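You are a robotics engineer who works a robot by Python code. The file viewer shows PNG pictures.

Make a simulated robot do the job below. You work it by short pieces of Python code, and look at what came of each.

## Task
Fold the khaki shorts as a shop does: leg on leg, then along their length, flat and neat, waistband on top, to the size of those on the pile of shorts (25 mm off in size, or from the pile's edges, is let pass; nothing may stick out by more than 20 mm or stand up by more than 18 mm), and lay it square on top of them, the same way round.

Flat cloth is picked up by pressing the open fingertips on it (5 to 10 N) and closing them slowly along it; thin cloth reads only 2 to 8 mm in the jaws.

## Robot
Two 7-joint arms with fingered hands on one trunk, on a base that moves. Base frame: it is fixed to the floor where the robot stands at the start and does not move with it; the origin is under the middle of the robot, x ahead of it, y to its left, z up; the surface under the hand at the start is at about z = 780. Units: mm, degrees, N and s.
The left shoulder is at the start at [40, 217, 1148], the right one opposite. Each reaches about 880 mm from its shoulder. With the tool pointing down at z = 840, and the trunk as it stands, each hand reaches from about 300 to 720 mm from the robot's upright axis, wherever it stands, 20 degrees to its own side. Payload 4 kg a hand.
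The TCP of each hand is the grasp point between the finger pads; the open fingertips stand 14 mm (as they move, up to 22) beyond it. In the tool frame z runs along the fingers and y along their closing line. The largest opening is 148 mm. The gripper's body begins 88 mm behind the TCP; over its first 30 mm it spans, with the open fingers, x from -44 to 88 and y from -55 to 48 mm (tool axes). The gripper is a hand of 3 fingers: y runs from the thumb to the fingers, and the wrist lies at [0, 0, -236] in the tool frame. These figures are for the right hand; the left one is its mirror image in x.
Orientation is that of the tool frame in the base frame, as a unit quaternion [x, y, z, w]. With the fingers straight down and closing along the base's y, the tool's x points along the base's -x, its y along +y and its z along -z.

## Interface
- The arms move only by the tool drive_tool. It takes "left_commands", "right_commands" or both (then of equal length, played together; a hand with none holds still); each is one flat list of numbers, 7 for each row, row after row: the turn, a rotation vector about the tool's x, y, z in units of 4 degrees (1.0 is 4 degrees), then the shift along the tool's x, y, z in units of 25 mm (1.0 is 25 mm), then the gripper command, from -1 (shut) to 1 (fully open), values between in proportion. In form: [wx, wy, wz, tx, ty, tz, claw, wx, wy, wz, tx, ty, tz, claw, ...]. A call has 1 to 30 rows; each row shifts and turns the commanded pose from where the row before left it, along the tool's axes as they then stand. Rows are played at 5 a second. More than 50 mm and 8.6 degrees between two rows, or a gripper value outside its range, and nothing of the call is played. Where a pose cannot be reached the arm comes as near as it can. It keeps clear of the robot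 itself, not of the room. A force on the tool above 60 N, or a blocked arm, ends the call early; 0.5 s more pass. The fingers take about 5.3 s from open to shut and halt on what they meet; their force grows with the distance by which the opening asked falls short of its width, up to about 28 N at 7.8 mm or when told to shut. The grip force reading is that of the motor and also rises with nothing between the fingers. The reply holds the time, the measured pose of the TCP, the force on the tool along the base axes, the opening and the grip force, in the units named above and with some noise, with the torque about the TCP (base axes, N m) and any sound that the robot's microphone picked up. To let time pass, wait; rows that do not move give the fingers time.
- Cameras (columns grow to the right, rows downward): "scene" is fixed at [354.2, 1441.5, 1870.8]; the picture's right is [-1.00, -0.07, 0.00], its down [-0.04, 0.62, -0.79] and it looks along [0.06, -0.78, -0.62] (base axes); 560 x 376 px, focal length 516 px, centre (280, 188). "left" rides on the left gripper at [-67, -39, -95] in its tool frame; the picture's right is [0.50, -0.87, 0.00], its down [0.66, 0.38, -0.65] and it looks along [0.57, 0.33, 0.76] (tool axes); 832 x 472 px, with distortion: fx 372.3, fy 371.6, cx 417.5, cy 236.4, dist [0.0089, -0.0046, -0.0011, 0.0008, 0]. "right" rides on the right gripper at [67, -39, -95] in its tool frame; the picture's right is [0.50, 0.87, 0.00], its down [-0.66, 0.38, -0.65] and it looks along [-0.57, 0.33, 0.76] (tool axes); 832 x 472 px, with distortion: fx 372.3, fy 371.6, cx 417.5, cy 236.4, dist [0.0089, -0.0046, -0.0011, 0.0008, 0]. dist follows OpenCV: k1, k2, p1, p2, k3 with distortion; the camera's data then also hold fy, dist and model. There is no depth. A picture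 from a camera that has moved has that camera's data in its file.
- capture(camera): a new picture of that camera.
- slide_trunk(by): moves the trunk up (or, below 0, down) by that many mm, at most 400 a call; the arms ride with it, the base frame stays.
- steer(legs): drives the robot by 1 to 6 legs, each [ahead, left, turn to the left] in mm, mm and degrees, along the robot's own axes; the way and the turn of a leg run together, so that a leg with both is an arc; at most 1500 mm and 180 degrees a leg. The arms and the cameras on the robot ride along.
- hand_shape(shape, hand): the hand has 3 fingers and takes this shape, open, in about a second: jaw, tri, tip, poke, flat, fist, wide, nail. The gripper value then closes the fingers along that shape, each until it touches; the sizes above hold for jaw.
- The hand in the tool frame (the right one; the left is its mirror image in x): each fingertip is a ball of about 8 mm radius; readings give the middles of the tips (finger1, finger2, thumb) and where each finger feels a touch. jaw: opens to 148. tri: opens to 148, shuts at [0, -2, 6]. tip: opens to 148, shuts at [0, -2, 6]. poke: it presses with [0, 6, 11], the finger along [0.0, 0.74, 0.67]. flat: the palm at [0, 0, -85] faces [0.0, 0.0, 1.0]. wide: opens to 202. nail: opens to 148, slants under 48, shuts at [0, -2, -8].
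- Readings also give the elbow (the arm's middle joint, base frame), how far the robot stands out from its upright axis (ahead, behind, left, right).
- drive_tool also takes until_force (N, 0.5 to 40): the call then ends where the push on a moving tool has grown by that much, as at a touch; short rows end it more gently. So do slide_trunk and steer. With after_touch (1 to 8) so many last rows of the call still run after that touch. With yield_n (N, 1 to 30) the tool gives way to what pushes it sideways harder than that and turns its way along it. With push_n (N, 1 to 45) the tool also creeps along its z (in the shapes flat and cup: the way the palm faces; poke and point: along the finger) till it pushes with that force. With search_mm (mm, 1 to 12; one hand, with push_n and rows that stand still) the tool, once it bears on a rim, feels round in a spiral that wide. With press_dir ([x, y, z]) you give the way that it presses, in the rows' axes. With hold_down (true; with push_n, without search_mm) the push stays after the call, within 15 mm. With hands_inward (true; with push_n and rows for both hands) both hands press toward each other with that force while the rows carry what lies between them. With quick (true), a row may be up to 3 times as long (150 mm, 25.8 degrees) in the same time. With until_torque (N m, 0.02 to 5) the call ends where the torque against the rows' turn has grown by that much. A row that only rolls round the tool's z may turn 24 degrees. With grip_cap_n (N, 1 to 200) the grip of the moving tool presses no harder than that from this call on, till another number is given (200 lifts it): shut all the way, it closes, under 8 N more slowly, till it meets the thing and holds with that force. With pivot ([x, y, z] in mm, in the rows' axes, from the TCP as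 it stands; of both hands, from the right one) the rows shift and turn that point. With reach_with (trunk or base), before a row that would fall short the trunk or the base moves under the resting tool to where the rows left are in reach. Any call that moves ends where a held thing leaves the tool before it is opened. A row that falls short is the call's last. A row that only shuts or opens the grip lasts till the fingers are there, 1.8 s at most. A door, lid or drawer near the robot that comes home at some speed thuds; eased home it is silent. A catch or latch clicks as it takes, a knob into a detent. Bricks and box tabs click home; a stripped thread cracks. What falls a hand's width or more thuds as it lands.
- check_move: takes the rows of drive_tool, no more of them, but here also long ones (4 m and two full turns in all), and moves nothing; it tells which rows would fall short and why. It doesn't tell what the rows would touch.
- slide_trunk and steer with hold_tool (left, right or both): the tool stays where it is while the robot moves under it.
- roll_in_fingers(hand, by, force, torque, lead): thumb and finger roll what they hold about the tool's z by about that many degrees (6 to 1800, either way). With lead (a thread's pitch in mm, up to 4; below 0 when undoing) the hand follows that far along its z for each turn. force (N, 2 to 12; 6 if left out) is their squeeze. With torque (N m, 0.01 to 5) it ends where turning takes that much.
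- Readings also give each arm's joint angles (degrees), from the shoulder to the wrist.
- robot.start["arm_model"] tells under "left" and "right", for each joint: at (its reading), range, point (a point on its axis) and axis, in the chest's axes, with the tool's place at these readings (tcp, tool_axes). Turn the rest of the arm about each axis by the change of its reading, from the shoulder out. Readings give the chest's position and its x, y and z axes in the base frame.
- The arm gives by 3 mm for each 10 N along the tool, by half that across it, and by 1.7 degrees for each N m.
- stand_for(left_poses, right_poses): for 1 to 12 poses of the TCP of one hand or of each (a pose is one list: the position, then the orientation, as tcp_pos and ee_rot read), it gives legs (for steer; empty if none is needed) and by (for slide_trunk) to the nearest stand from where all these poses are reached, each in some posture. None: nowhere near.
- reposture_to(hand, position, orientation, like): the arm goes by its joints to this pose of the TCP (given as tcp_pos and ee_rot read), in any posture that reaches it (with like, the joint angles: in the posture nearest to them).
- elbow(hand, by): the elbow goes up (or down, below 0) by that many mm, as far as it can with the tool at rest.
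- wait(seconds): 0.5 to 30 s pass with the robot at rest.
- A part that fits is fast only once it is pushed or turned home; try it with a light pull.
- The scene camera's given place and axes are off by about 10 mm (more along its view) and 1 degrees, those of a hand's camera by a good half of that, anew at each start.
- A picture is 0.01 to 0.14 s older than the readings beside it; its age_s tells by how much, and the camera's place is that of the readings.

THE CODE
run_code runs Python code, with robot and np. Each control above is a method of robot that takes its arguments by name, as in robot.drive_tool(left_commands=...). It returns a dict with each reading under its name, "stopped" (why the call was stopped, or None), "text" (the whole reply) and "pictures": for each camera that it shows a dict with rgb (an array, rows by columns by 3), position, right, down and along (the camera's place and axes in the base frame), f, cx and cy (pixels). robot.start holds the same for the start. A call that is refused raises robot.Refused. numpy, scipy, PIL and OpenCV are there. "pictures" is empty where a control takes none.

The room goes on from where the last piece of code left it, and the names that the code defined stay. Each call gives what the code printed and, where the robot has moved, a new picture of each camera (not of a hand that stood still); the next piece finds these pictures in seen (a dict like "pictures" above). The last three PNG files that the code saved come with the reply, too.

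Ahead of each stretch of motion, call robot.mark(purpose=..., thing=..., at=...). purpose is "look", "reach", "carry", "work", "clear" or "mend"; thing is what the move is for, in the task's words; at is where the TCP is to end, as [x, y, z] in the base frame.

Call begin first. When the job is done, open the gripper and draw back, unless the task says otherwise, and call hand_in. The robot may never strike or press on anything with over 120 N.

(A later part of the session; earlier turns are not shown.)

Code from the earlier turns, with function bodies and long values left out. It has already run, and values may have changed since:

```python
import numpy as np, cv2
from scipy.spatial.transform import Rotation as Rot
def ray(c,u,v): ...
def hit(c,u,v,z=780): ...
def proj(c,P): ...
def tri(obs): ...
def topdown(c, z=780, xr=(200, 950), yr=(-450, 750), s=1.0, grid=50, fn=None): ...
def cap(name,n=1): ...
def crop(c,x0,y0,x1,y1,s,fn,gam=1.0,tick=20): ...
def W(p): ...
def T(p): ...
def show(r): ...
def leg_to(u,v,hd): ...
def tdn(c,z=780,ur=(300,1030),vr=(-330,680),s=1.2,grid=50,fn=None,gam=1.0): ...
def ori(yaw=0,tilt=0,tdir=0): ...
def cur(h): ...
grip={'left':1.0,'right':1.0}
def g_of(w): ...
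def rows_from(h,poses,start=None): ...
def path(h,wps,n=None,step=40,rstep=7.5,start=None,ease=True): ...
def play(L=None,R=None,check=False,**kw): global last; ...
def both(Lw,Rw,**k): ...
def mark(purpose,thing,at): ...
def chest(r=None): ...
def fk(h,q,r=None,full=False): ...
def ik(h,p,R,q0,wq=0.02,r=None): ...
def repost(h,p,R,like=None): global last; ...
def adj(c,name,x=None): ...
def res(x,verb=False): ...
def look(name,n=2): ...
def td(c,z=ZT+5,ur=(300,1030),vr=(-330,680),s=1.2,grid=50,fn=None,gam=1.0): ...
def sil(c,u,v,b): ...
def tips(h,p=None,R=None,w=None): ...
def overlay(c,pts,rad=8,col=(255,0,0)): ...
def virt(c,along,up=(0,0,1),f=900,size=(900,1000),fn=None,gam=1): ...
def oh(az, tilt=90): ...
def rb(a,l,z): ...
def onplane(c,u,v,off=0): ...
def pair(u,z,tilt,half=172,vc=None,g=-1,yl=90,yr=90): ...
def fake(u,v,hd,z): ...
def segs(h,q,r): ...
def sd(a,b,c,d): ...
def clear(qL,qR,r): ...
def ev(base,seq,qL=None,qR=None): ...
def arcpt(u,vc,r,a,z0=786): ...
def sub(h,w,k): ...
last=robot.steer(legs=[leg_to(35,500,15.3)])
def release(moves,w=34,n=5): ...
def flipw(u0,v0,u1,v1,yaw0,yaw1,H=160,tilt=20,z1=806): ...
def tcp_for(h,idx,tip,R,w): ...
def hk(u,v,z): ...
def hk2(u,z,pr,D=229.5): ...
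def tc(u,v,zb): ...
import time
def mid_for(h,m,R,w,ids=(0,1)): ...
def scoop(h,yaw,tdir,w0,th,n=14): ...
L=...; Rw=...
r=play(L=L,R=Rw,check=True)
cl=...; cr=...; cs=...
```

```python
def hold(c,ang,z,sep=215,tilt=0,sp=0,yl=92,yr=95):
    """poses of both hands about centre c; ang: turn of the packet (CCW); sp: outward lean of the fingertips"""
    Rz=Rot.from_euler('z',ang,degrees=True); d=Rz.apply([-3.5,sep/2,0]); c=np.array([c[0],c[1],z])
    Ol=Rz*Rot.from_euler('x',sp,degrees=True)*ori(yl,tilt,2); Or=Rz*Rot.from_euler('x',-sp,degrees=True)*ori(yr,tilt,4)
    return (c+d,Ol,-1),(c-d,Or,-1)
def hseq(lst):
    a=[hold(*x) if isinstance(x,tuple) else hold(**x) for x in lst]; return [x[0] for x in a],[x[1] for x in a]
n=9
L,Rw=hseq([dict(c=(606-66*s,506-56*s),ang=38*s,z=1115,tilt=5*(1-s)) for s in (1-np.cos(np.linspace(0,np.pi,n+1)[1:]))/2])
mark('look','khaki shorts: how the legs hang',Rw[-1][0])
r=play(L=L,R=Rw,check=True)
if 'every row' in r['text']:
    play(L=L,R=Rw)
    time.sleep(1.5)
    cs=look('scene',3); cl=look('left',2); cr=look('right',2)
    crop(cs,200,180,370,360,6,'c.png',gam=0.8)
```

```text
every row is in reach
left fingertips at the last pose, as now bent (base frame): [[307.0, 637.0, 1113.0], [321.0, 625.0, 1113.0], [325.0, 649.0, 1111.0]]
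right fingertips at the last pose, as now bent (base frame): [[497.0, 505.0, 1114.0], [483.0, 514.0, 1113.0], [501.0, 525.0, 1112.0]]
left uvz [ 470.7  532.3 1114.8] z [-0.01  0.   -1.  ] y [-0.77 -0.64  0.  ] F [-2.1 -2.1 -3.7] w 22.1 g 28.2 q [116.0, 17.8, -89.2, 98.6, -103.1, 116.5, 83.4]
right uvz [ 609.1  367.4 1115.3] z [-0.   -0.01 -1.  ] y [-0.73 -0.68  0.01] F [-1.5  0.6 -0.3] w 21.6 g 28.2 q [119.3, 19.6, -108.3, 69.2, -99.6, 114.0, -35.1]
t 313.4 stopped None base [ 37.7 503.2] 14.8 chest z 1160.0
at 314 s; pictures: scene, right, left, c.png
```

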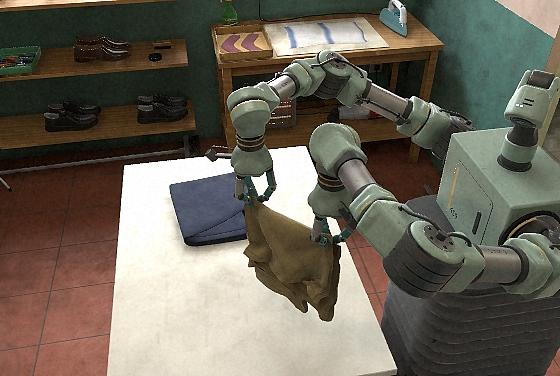

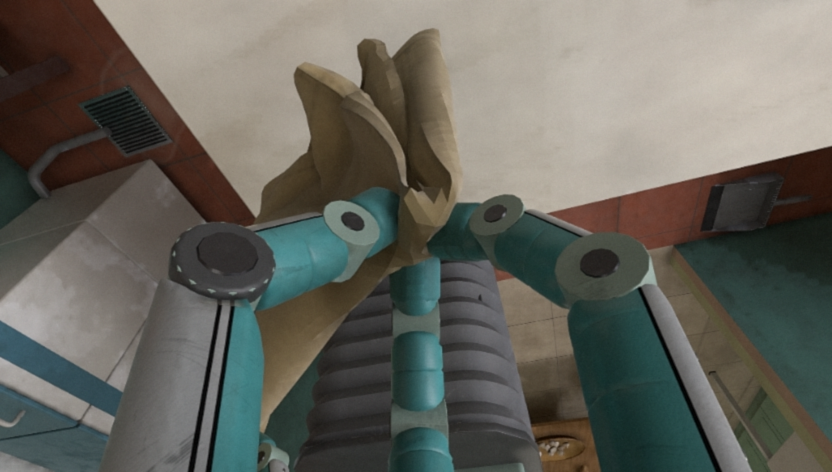

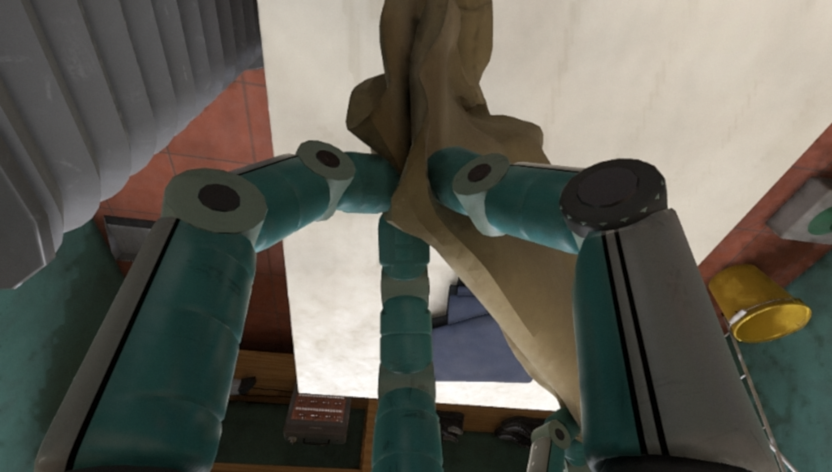

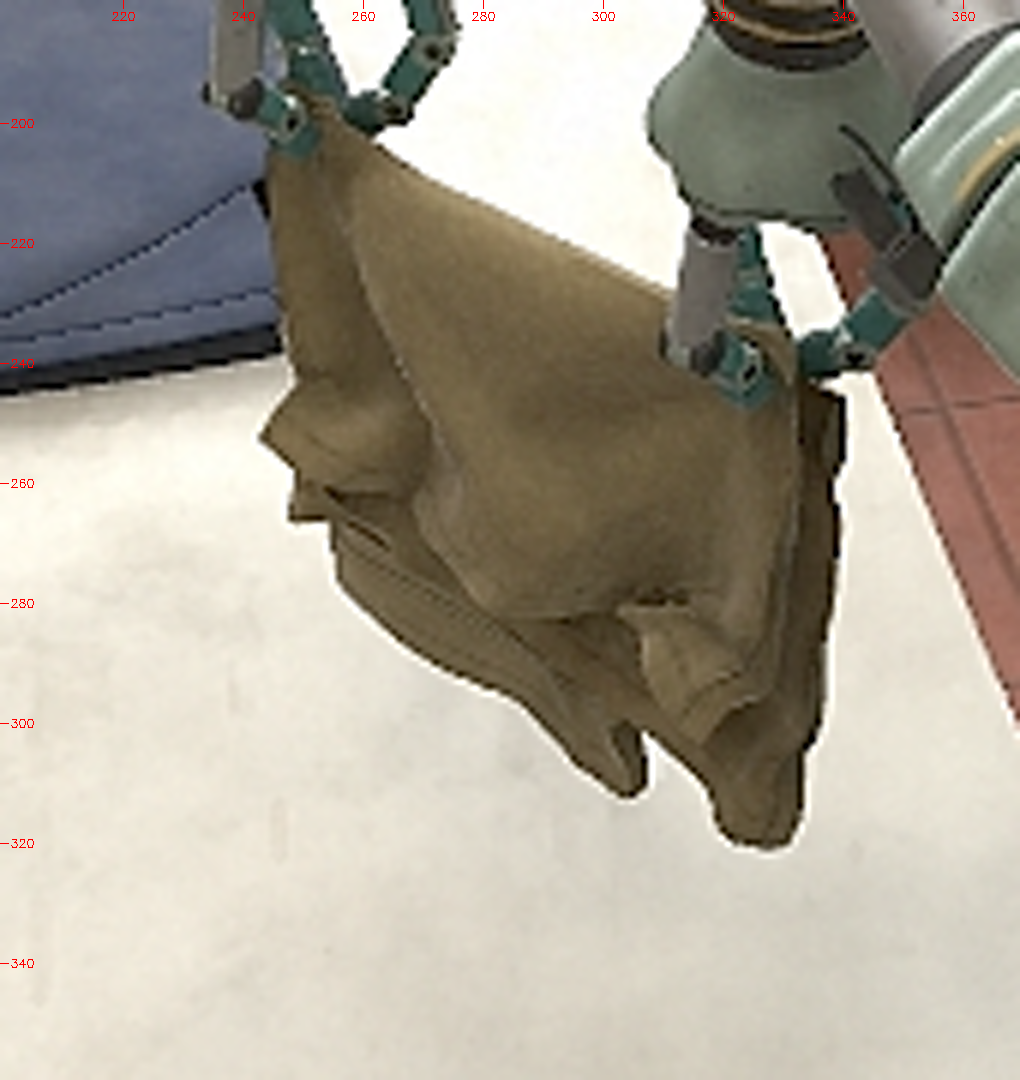

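```python
c0=np.array([540,450.]); nrm=np.array([np.cos(np.radians(38)),np.sin(np.radians(38))])
seq=[(0,60),(0,120),(0,120),(0,0),(0,0),(0,110),(0,110),(0,0),(0,0),(45,10),(45,10),(-45,10),(-45,10),(45,10),(45,10),(-30,5),(0,0),(0,0)]
L,Rw=hseq([dict(c=c0+nrm*a,ang=38,z=1110+b,sep=213) for a,b in seq])
mark('mend','khaki shorts: shake the hem out',Rw[-1][0])
r=play(L=L,R=Rw,check=True)
if 'every row' in r['text']:
    play(L=L,R=Rw,quick=True)
    time.sleep(2.0)
    cs=look('scene',3); cl=look('left',2); cr=look('right',2)
    crop(cs,200,180,370,360,6,'c.png',gam=0.8)
```

```text
every row is in reach
left fingertips at the last pose, as now bent (base frame): [[308.0, 639.0, 1108.0], [320.0, 626.0, 1108.0], [326.0, 649.0, 1106.0]]
right fingertips at the last pose, as now bent (base frame): [[495.0, 506.0, 1109.0], [481.0, 516.0, 1107.0], [500.0, 526.0, 1106.0]]
left uvz [ 470.9  531.3 1110.6] z [ 0. -0. -1.] y [-0.77 -0.64 -0.  ] F [-2.6 -1.1 -3.6] w 21.9 g 28.0 q [115.7, 18.1, -89.5, 99.6, -103.2, 115.2, 84.8]
right uvz [ 607.3  366.9 1110.2] z [ 0.01  0.   -1.  ] y [-0.73 -0.68 -0.01] F [-0.6  0.1 -1.1] w 20.0 g 27.8 q [119.6, 20.2, -109.3, 71.1, -98.1, 111.4, -32.9]
t 319.3 stopped None base [ 37.7 503.2] 14.8 chest z 1160.5
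at 322 s; pictures: scene, right, left, c.png
```

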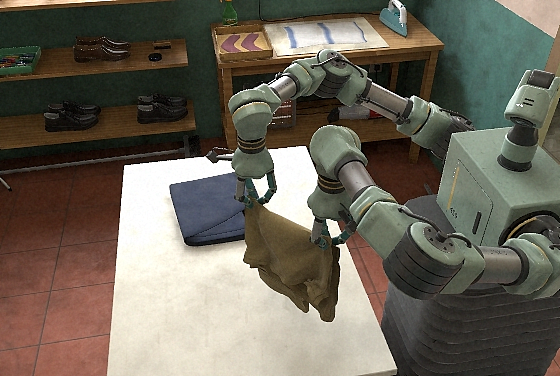

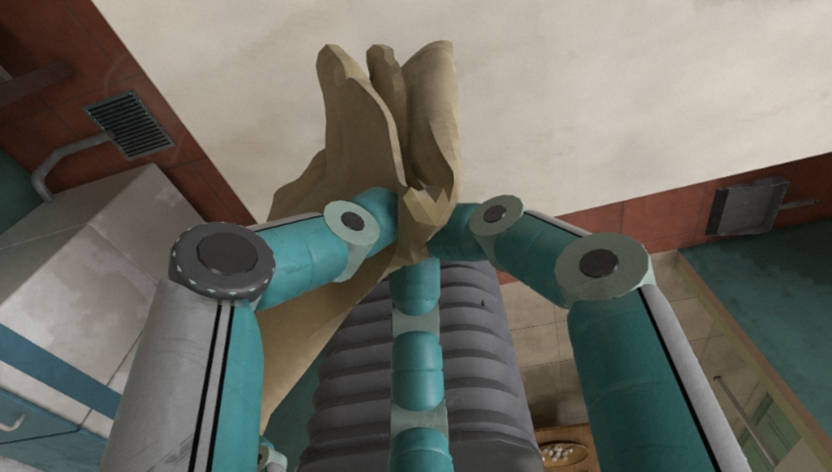

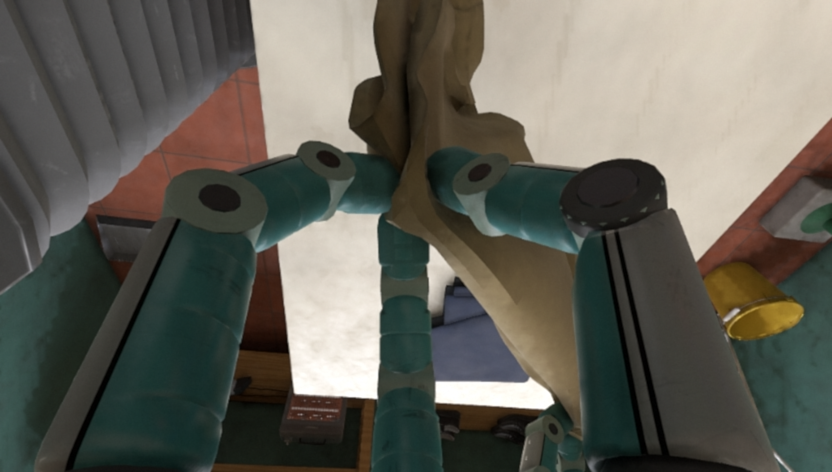

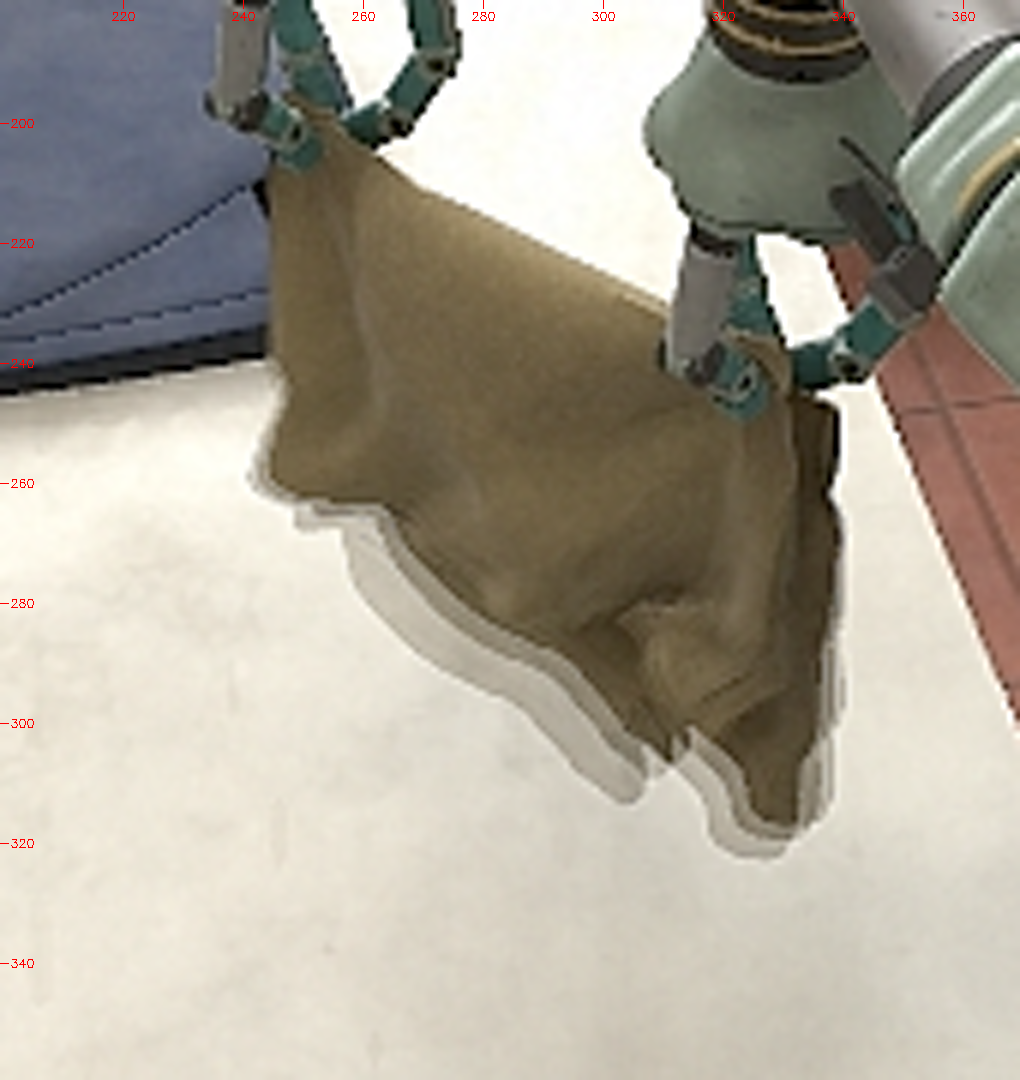

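```python
time.sleep(2.4)
a=look('scene',1)
time.sleep(2.4)
cs=look('scene',1); cl=look('left',1); cr=look('right',1)
crop(cs,230,185,355,335,7.5,'c.png',gam=0.6)
crop(cr,230,20,500,260,4.4,'a.png',gam=0.7,tick=20)
crop(cl,320,0,620,260,4,'b.png',gam=0.7,tick=20)
```

```text
at 325 s; pictures: c.png, a.png, b.png
```

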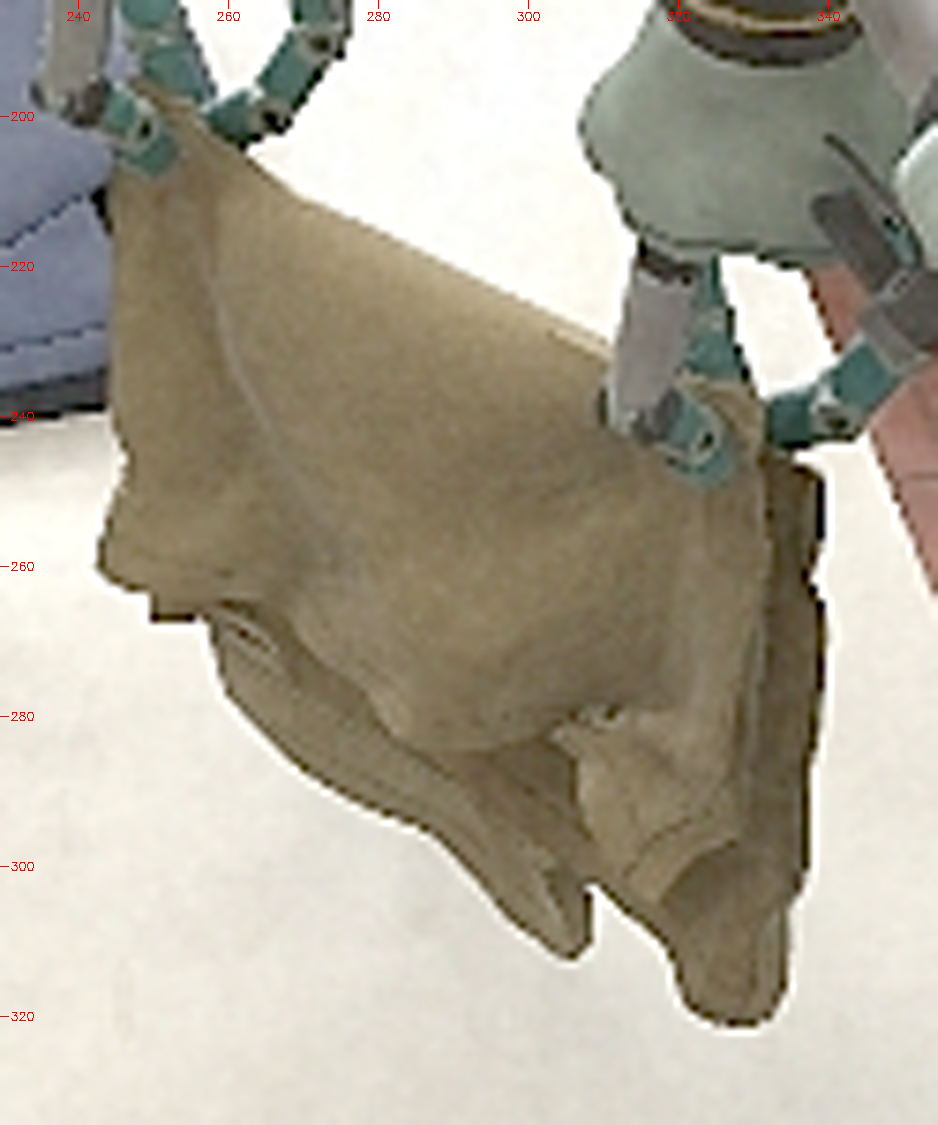

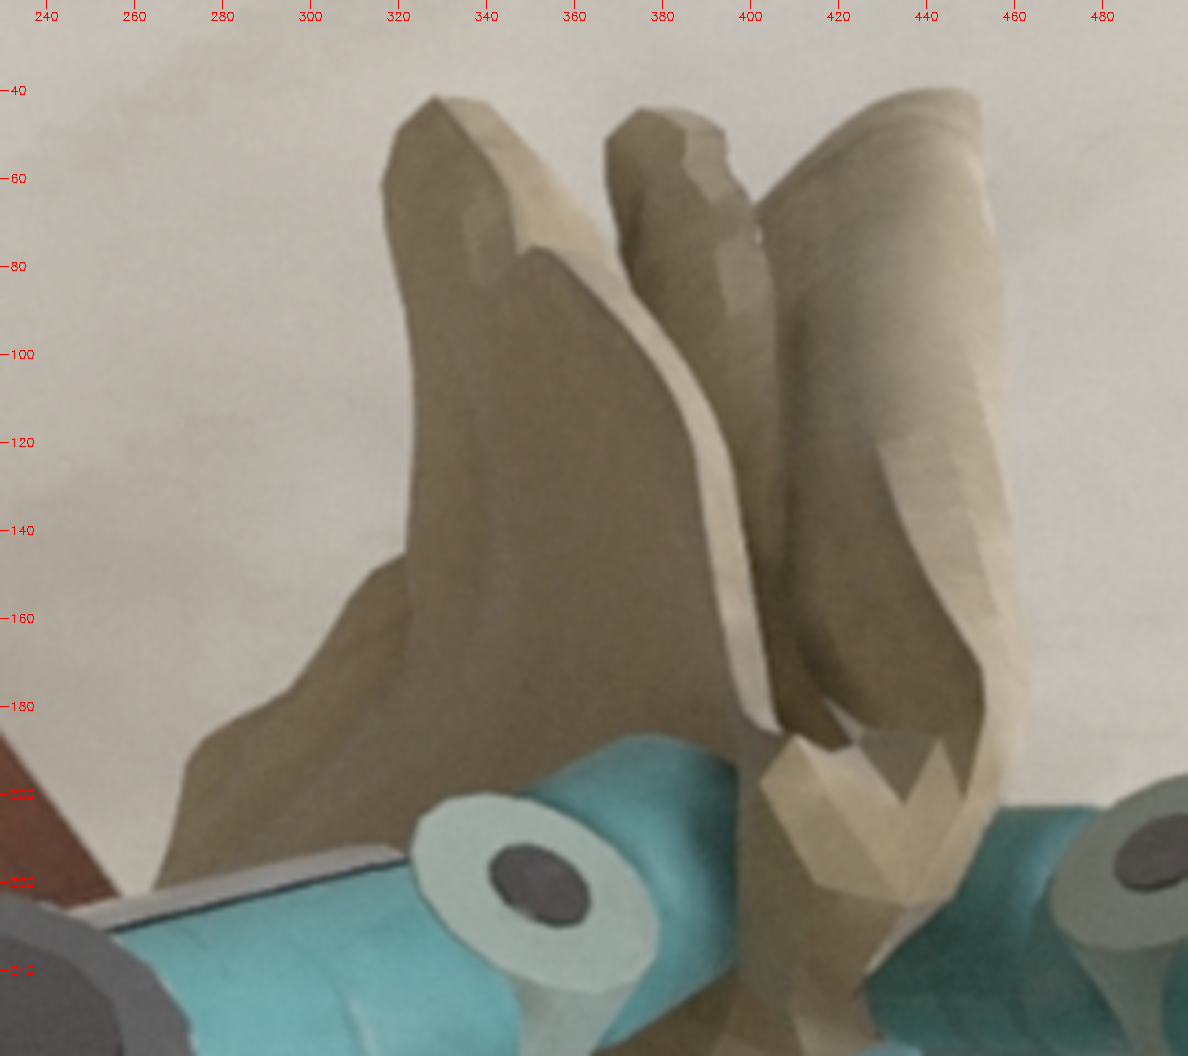

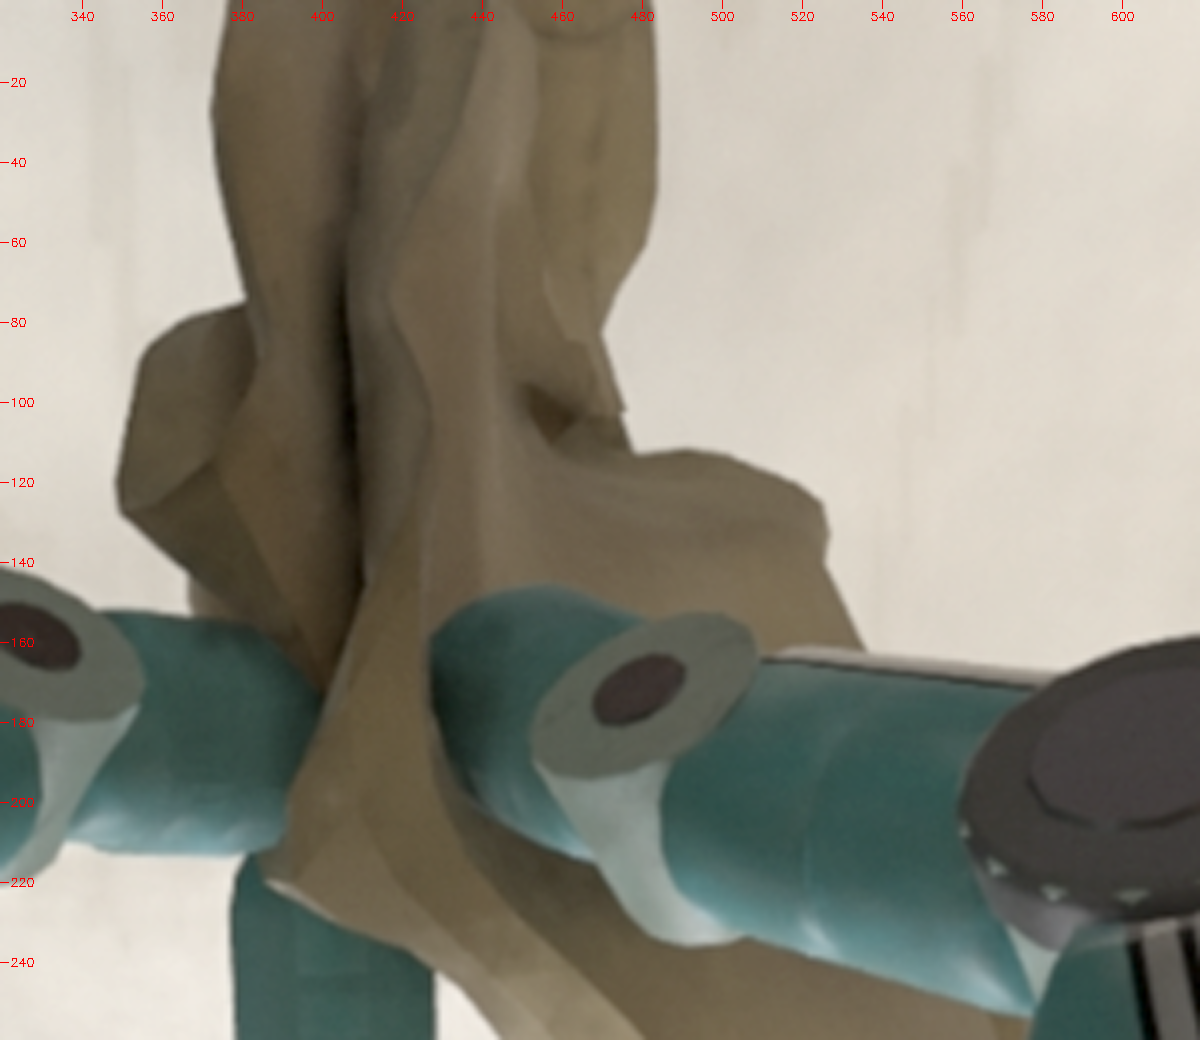

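```python
def lin(keys,ns):
    out=[]
    for a,b,n in zip(keys[:-1],keys[1:],ns):
        for i in range(1,n+1):
            s=i/n; out.append(tuple((1-s)*np.array(x,float)+s*np.array(y,float) for x,y in zip(a,b)))
    return out
keys=[((540,450),38,1110,213,0),((556,450),35,1108,213,2),((715,452),5,1090,214,20),((742,452),0,1072,214,24),((740,452),0,1060,214,24)]
L,Rw=hseq(lin(keys,(2,8,3,2)))
keys2=[keys[-1],((720,452),0,1039,214,23),((480,452),0,812,214,20),((470,452),0,802,214,20)]
L2,R2=hseq(lin(keys2,(2,13,2)))
mark('mend','khaki shorts: set down to straighten the hem',R2[-1][0])
r=play(L=L,R=Rw,check=True)
r2=play(L=L[::3]+L2,R=Rw[::3]+R2,check=True)
if 'every row' in r['text'] and 'every row' in r2['text']:
    play(L=L,R=Rw)
    play(L=L2,R=R2)
    cl=look('left',2); cr=look('right',2); cs=look('scene',2)
    td(cs,z=795,ur=(400,800),vr=(280,680),s=2.4,fn='c.png',grid=20)
```

```text
every row is in reach
left fingertips at the last pose, as now bent (base frame): [[561.0, 740.0, 1057.0], [564.0, 723.0, 1055.0], [582.0, 737.0, 1062.0]]
right fingertips at the last pose, as now bent (base frame): [[627.0, 520.0, 1056.0], [624.0, 536.0, 1055.0], [644.0, 532.0, 1062.0]]
every row is in reach
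left fingertips at the last pose, as now bent (base frame): [[300.0, 669.0, 799.0], [303.0, 652.0, 797.0], [321.0, 666.0, 803.0]]
right fingertips at the last pose, as now bent (base frame): [[366.0, 449.0, 799.0], [363.0, 466.0, 798.0], [383.0, 462.0, 803.0]]
left uvz [ 737.7  558.9 1059.6] z [ 0.4   0.02 -0.92] y [-0.91 -0.04 -0.4 ] F [-3.4 -1.4 -4.5] w 20.8 g 28.4 q [107.9, 8.9, -103.1, 59.3, -115.4, 90.1, 26.9]
right uvz [ 745.   345.1 1059.1] z [ 0.4   0.03 -0.92] y [-0.91 -0.08 -0.4 ] F [-0.   1.4 -0.7] w 19.4 g 28.0 q [107.6, 21.2, -102.5, 63.7, -112.7, 86.7, 12.2]
t 328.2 stopped None base [ 37.7 503.2] 14.8 chest z 1159.8
left uvz [467.  559.9 802.8] z [ 0.35  0.01 -0.94] y [-0.94 -0.03 -0.35] F [-2.1 -2.4 -1. ] w 20.8 g 28.1 q [87.1, 19.1, -115.4, 123.2, -155.2, 93.0, 87.9]
right uvz [473.2 345.6 802.2] z [ 0.35  0.02 -0.94] y [-0.93 -0.09 -0.35] F [1.6 2.2 2.3] w 19.4 g 28.4 q [85.7, 38.5, -114.9, 128.7, -157.3, 86.1, 70.6]
t 332.2 stopped None base [ 37.7 503.2] 14.8 chest z 1160.2
at 332 s; pictures: scene, right, left, c.png
```

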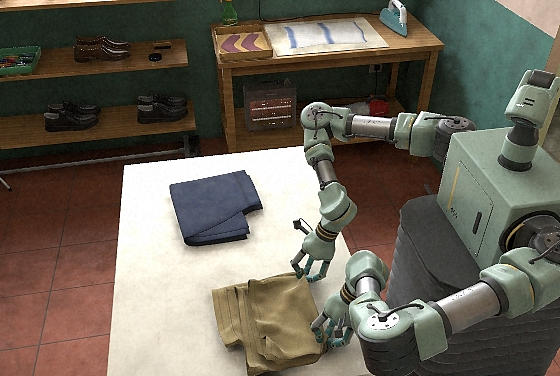

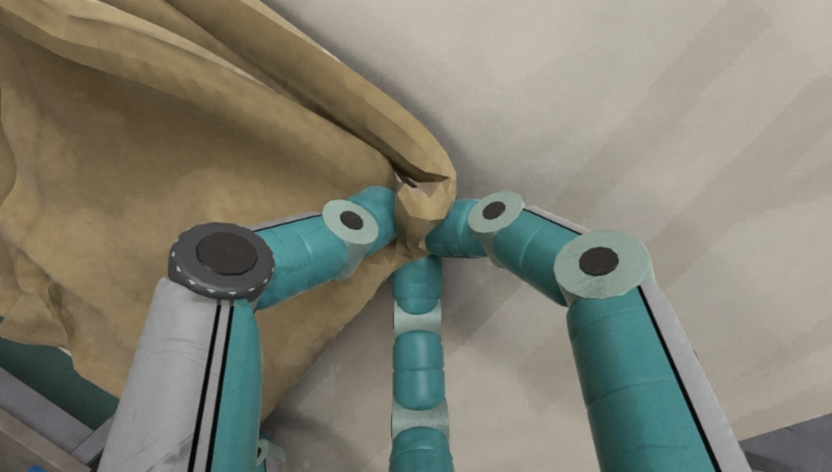

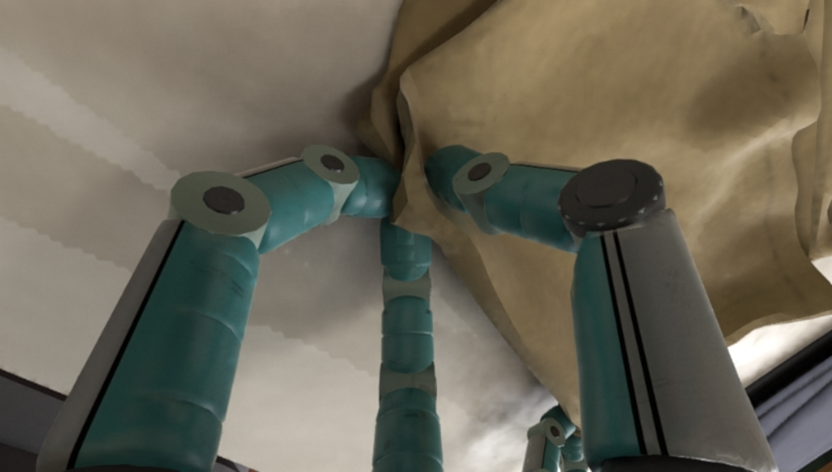

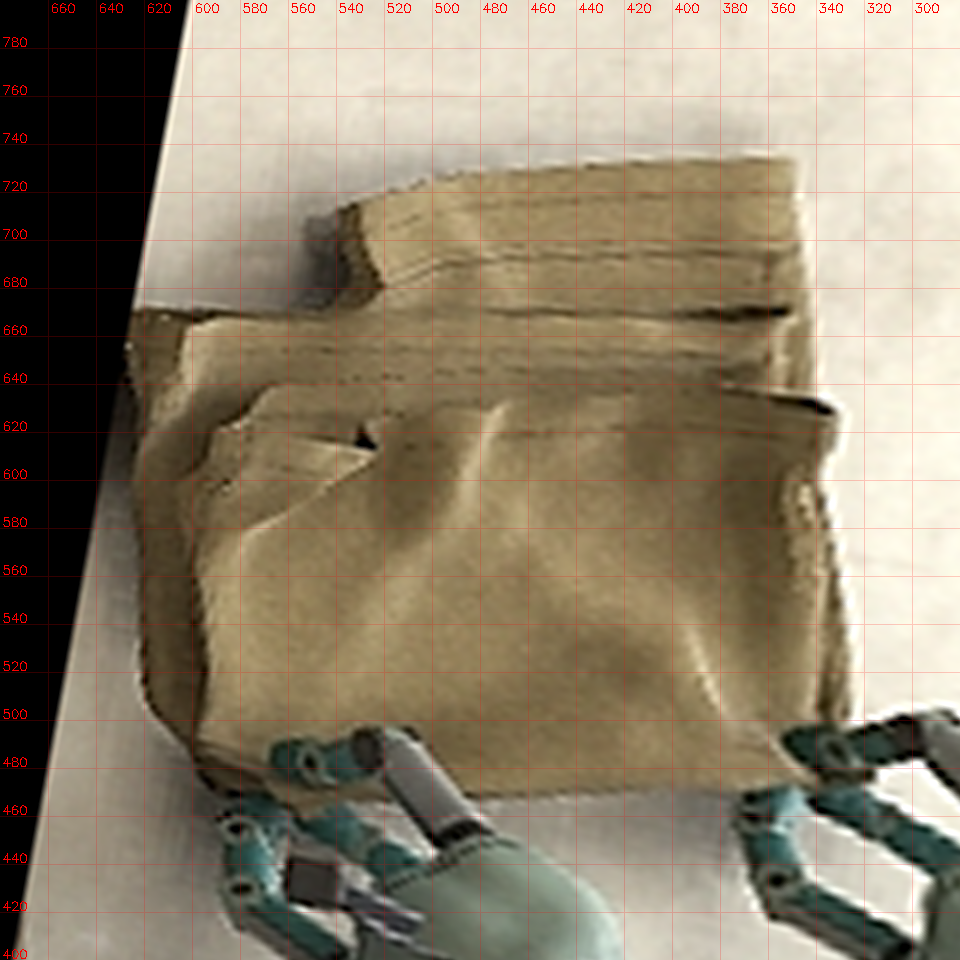

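```python
cs=look('scene',4); cl=look('left',3); cr=look('right',3)
crop(cs,205,265,335,376,8.5,'c.png',gam=0.75)
crop(cl,600,0,832,340,3.6,'b.png',gam=0.7,tick=20)
crop(cr,0,0,300,400,3,'a.png',gam=0.7,tick=20)
```

```text
at 332 s; pictures: c.png, b.png, a.png
```

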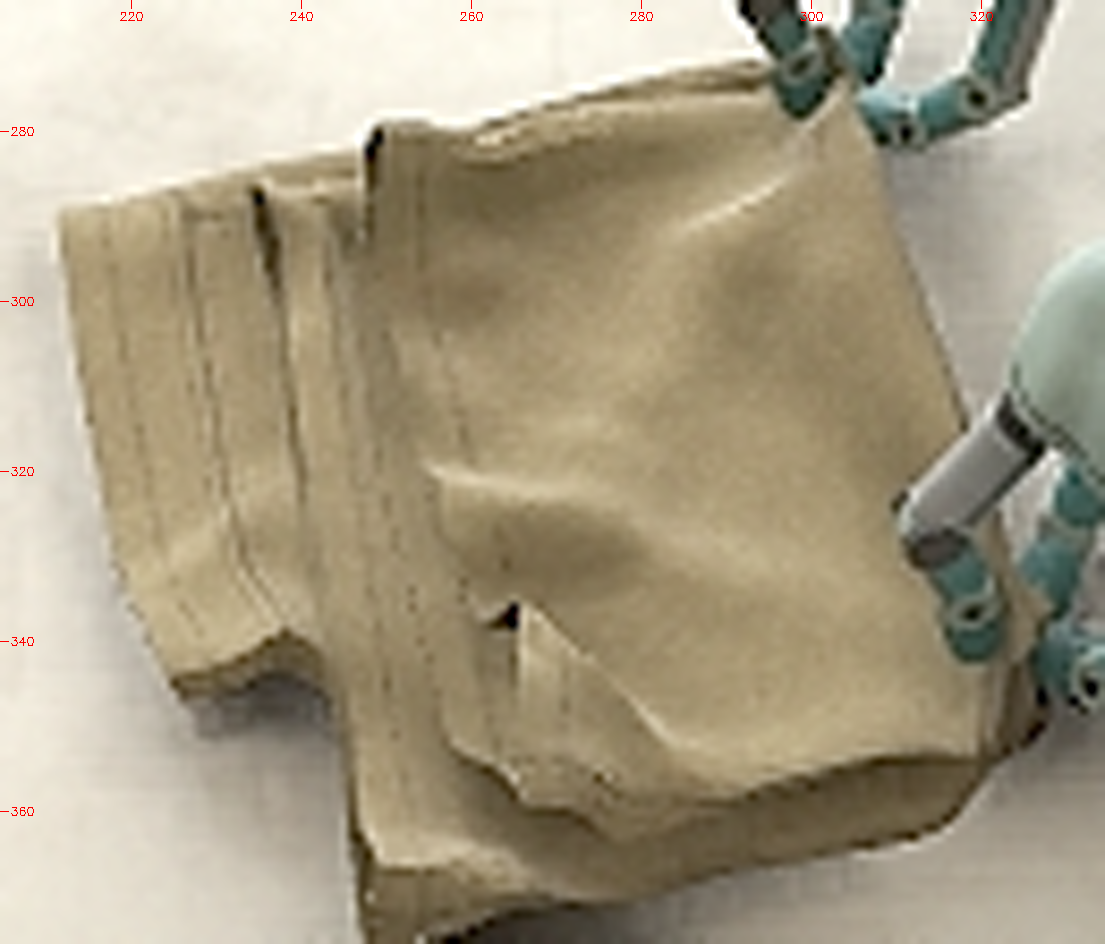

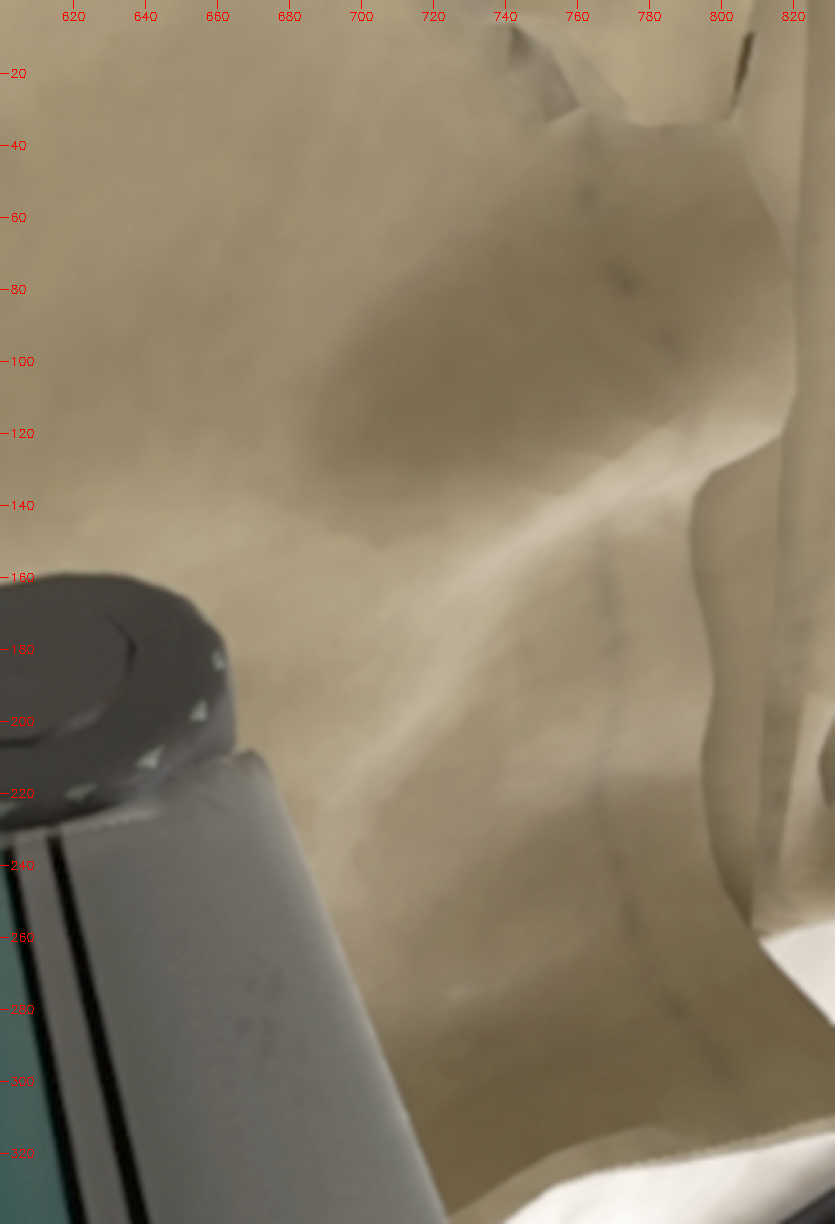

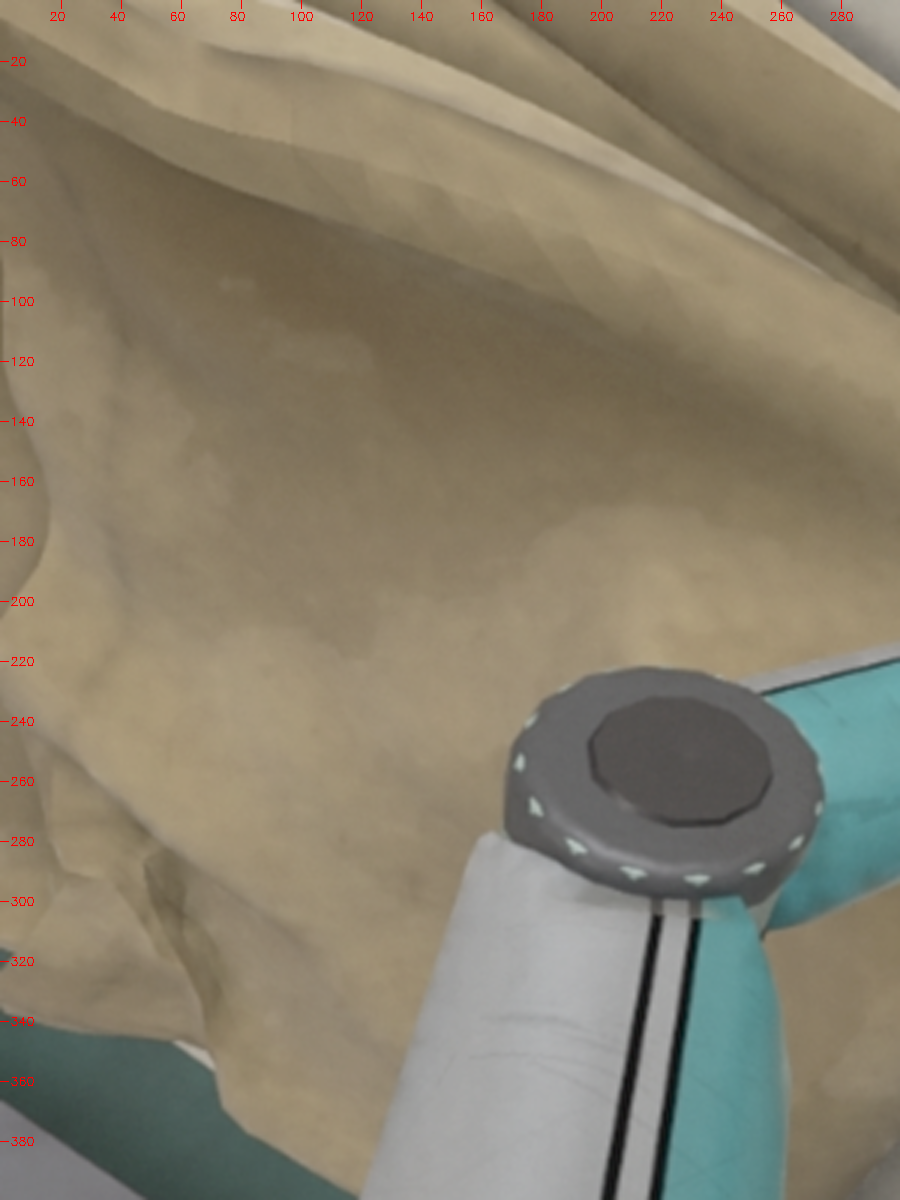

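```python
pl,Rl=cur('left'); th=tips('left')[2]
L=[(tcp_for('left',2,th+np.array([0,0,1.5*i]),Rl,w)+np.array([0,0,(w-20)*0.5]),Rl,g_of(w)) for i,w in enumerate((24,31,38,44))]
grip['left']=g_of(44)
L+=path('left',[(L[-1][0]+np.array([8,2,38]),ori(92,12,2),g_of(46)),((600,592,878),ori(90,0,0),g_of(50))],n=9,start=L[-1][:2])
mark('mend','khaki shorts: outer corner of the top leg',(600,592,878))
r=play(L=L,check=True)
if 'every row' in r['text']:
    play(L=L)
    cs=look('scene',3); cl=look('left',3); cr=look('right',2)
    td(cl,z=800,ur=(430,760),vr=(380,660),s=3.2,fn='a.png',grid=20,gam=0.8)
    td(cs,z=795,ur=(400,800),vr=(280,680),s=2.4,fn='c.png',grid=20)
```

```text
every row is in reach
left fingertips at the last pose, as now bent (base frame): [[420.0, 734.0, 875.0], [422.0, 718.0, 874.0], [440.0, 732.0, 872.0]]
left uvz [599.4 592.9 875.9] z [-0. -0. -1.] y [-1.  0.  0.] F [-3.3  0.1 -1.4] w 48.6 g 0.1 q [93.8, 19.7, -105.5, 80.8, -111.2, 91.2, 33.3]
right uvz [473.3 345.2 802.1] z [ 0.35  0.02 -0.94] y [-0.93 -0.09 -0.35] F [ 0.8 -0.   2.1] w 19.4 g 28.5 q [85.7, 38.5, -114.9, 128.7, -157.4, 86.1, 70.6]
t 335.8 stopped None base [ 37.7 503.2] 14.8 chest z 1160.1
at 336 s; pictures: scene, left, a.png, c.png
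```

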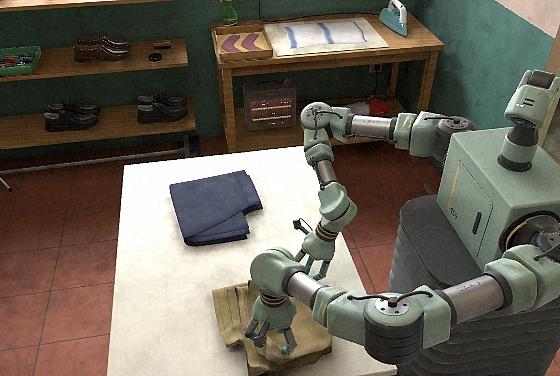

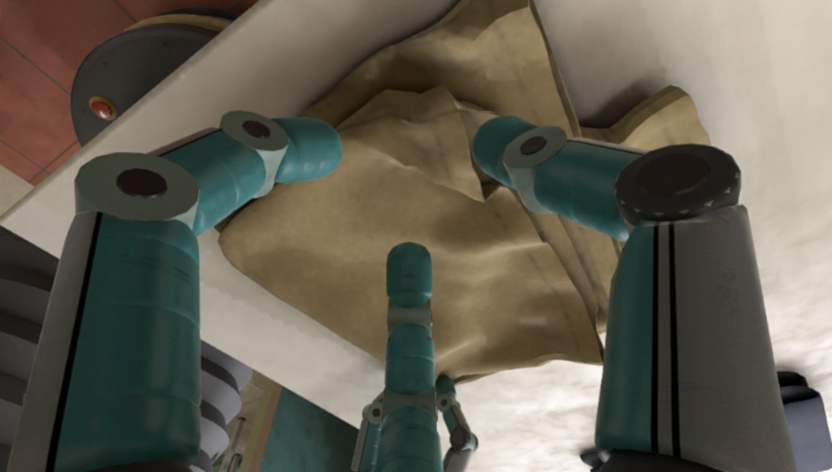

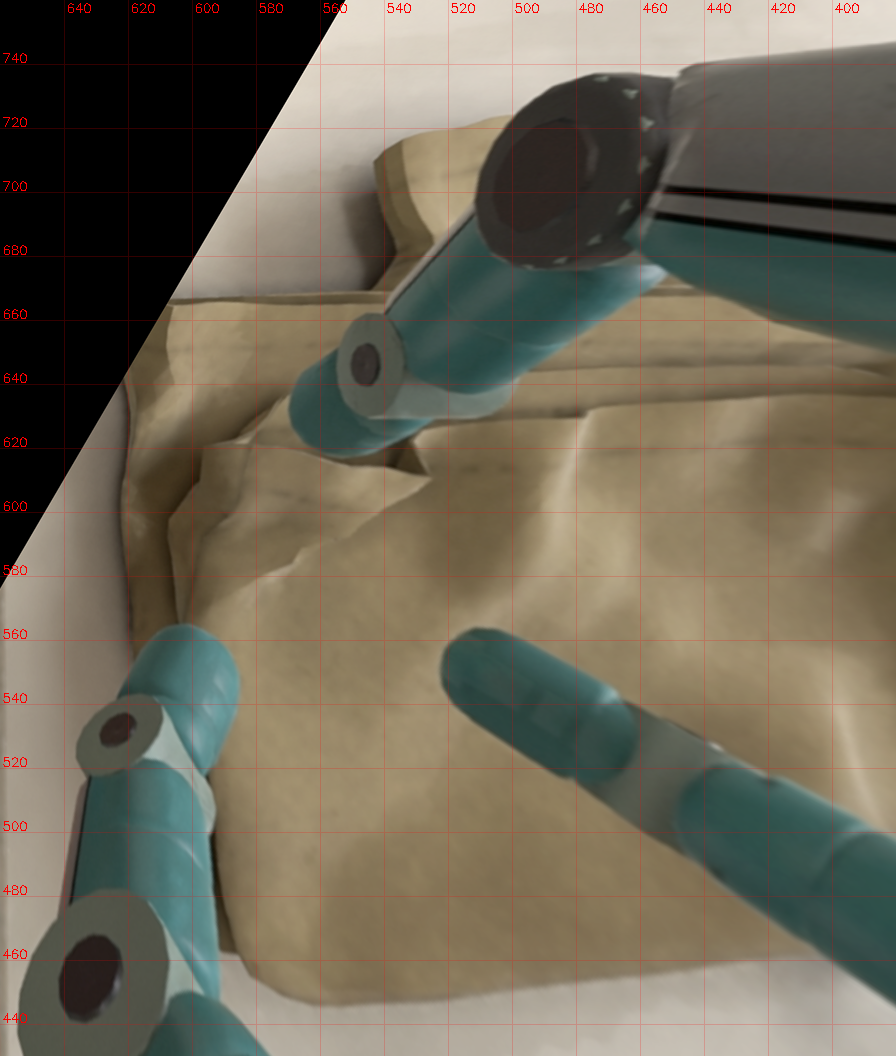

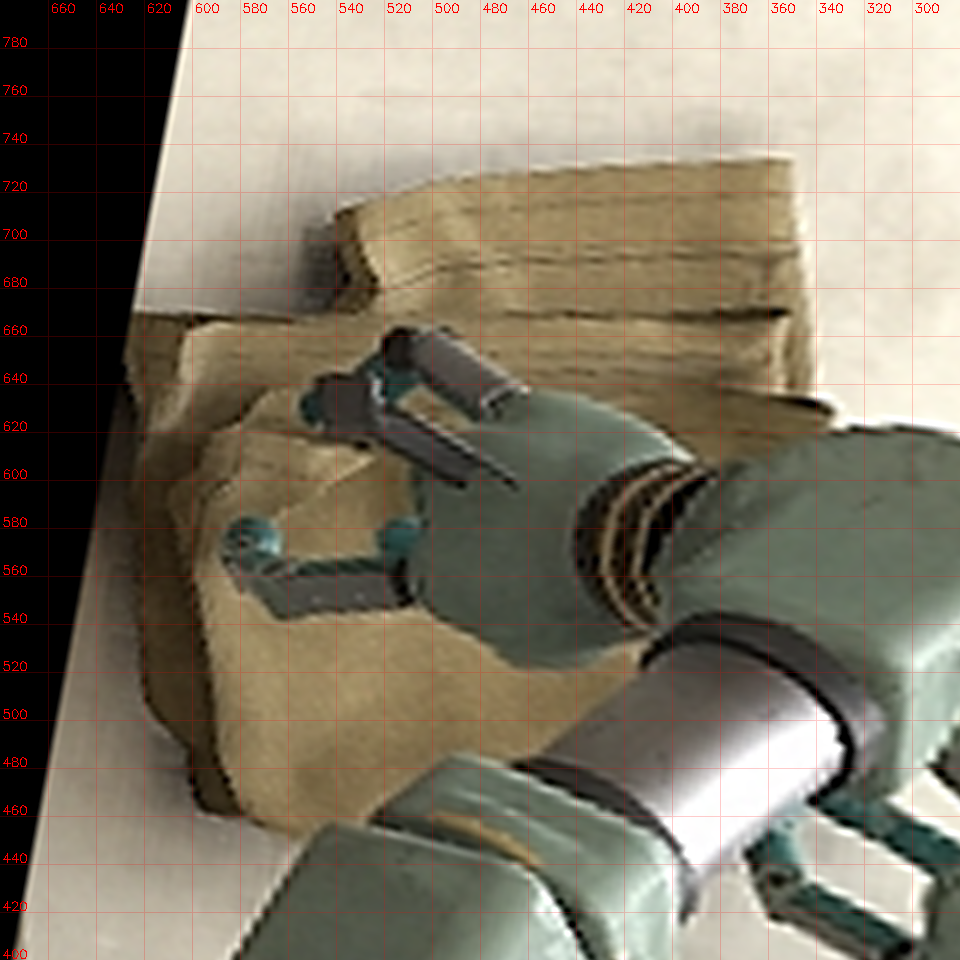

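```python
crop(cl,330,40,580,260,4.8,'a.png',gam=0.7,tick=20)
crop(cs,235,320,305,376,14,'b.png',gam=0.7,tick=10)
print(cl['position'])
```

```text
[640.578933   655.67723429 971.91065179]
at 336 s; pictures: a.png, b.png
```

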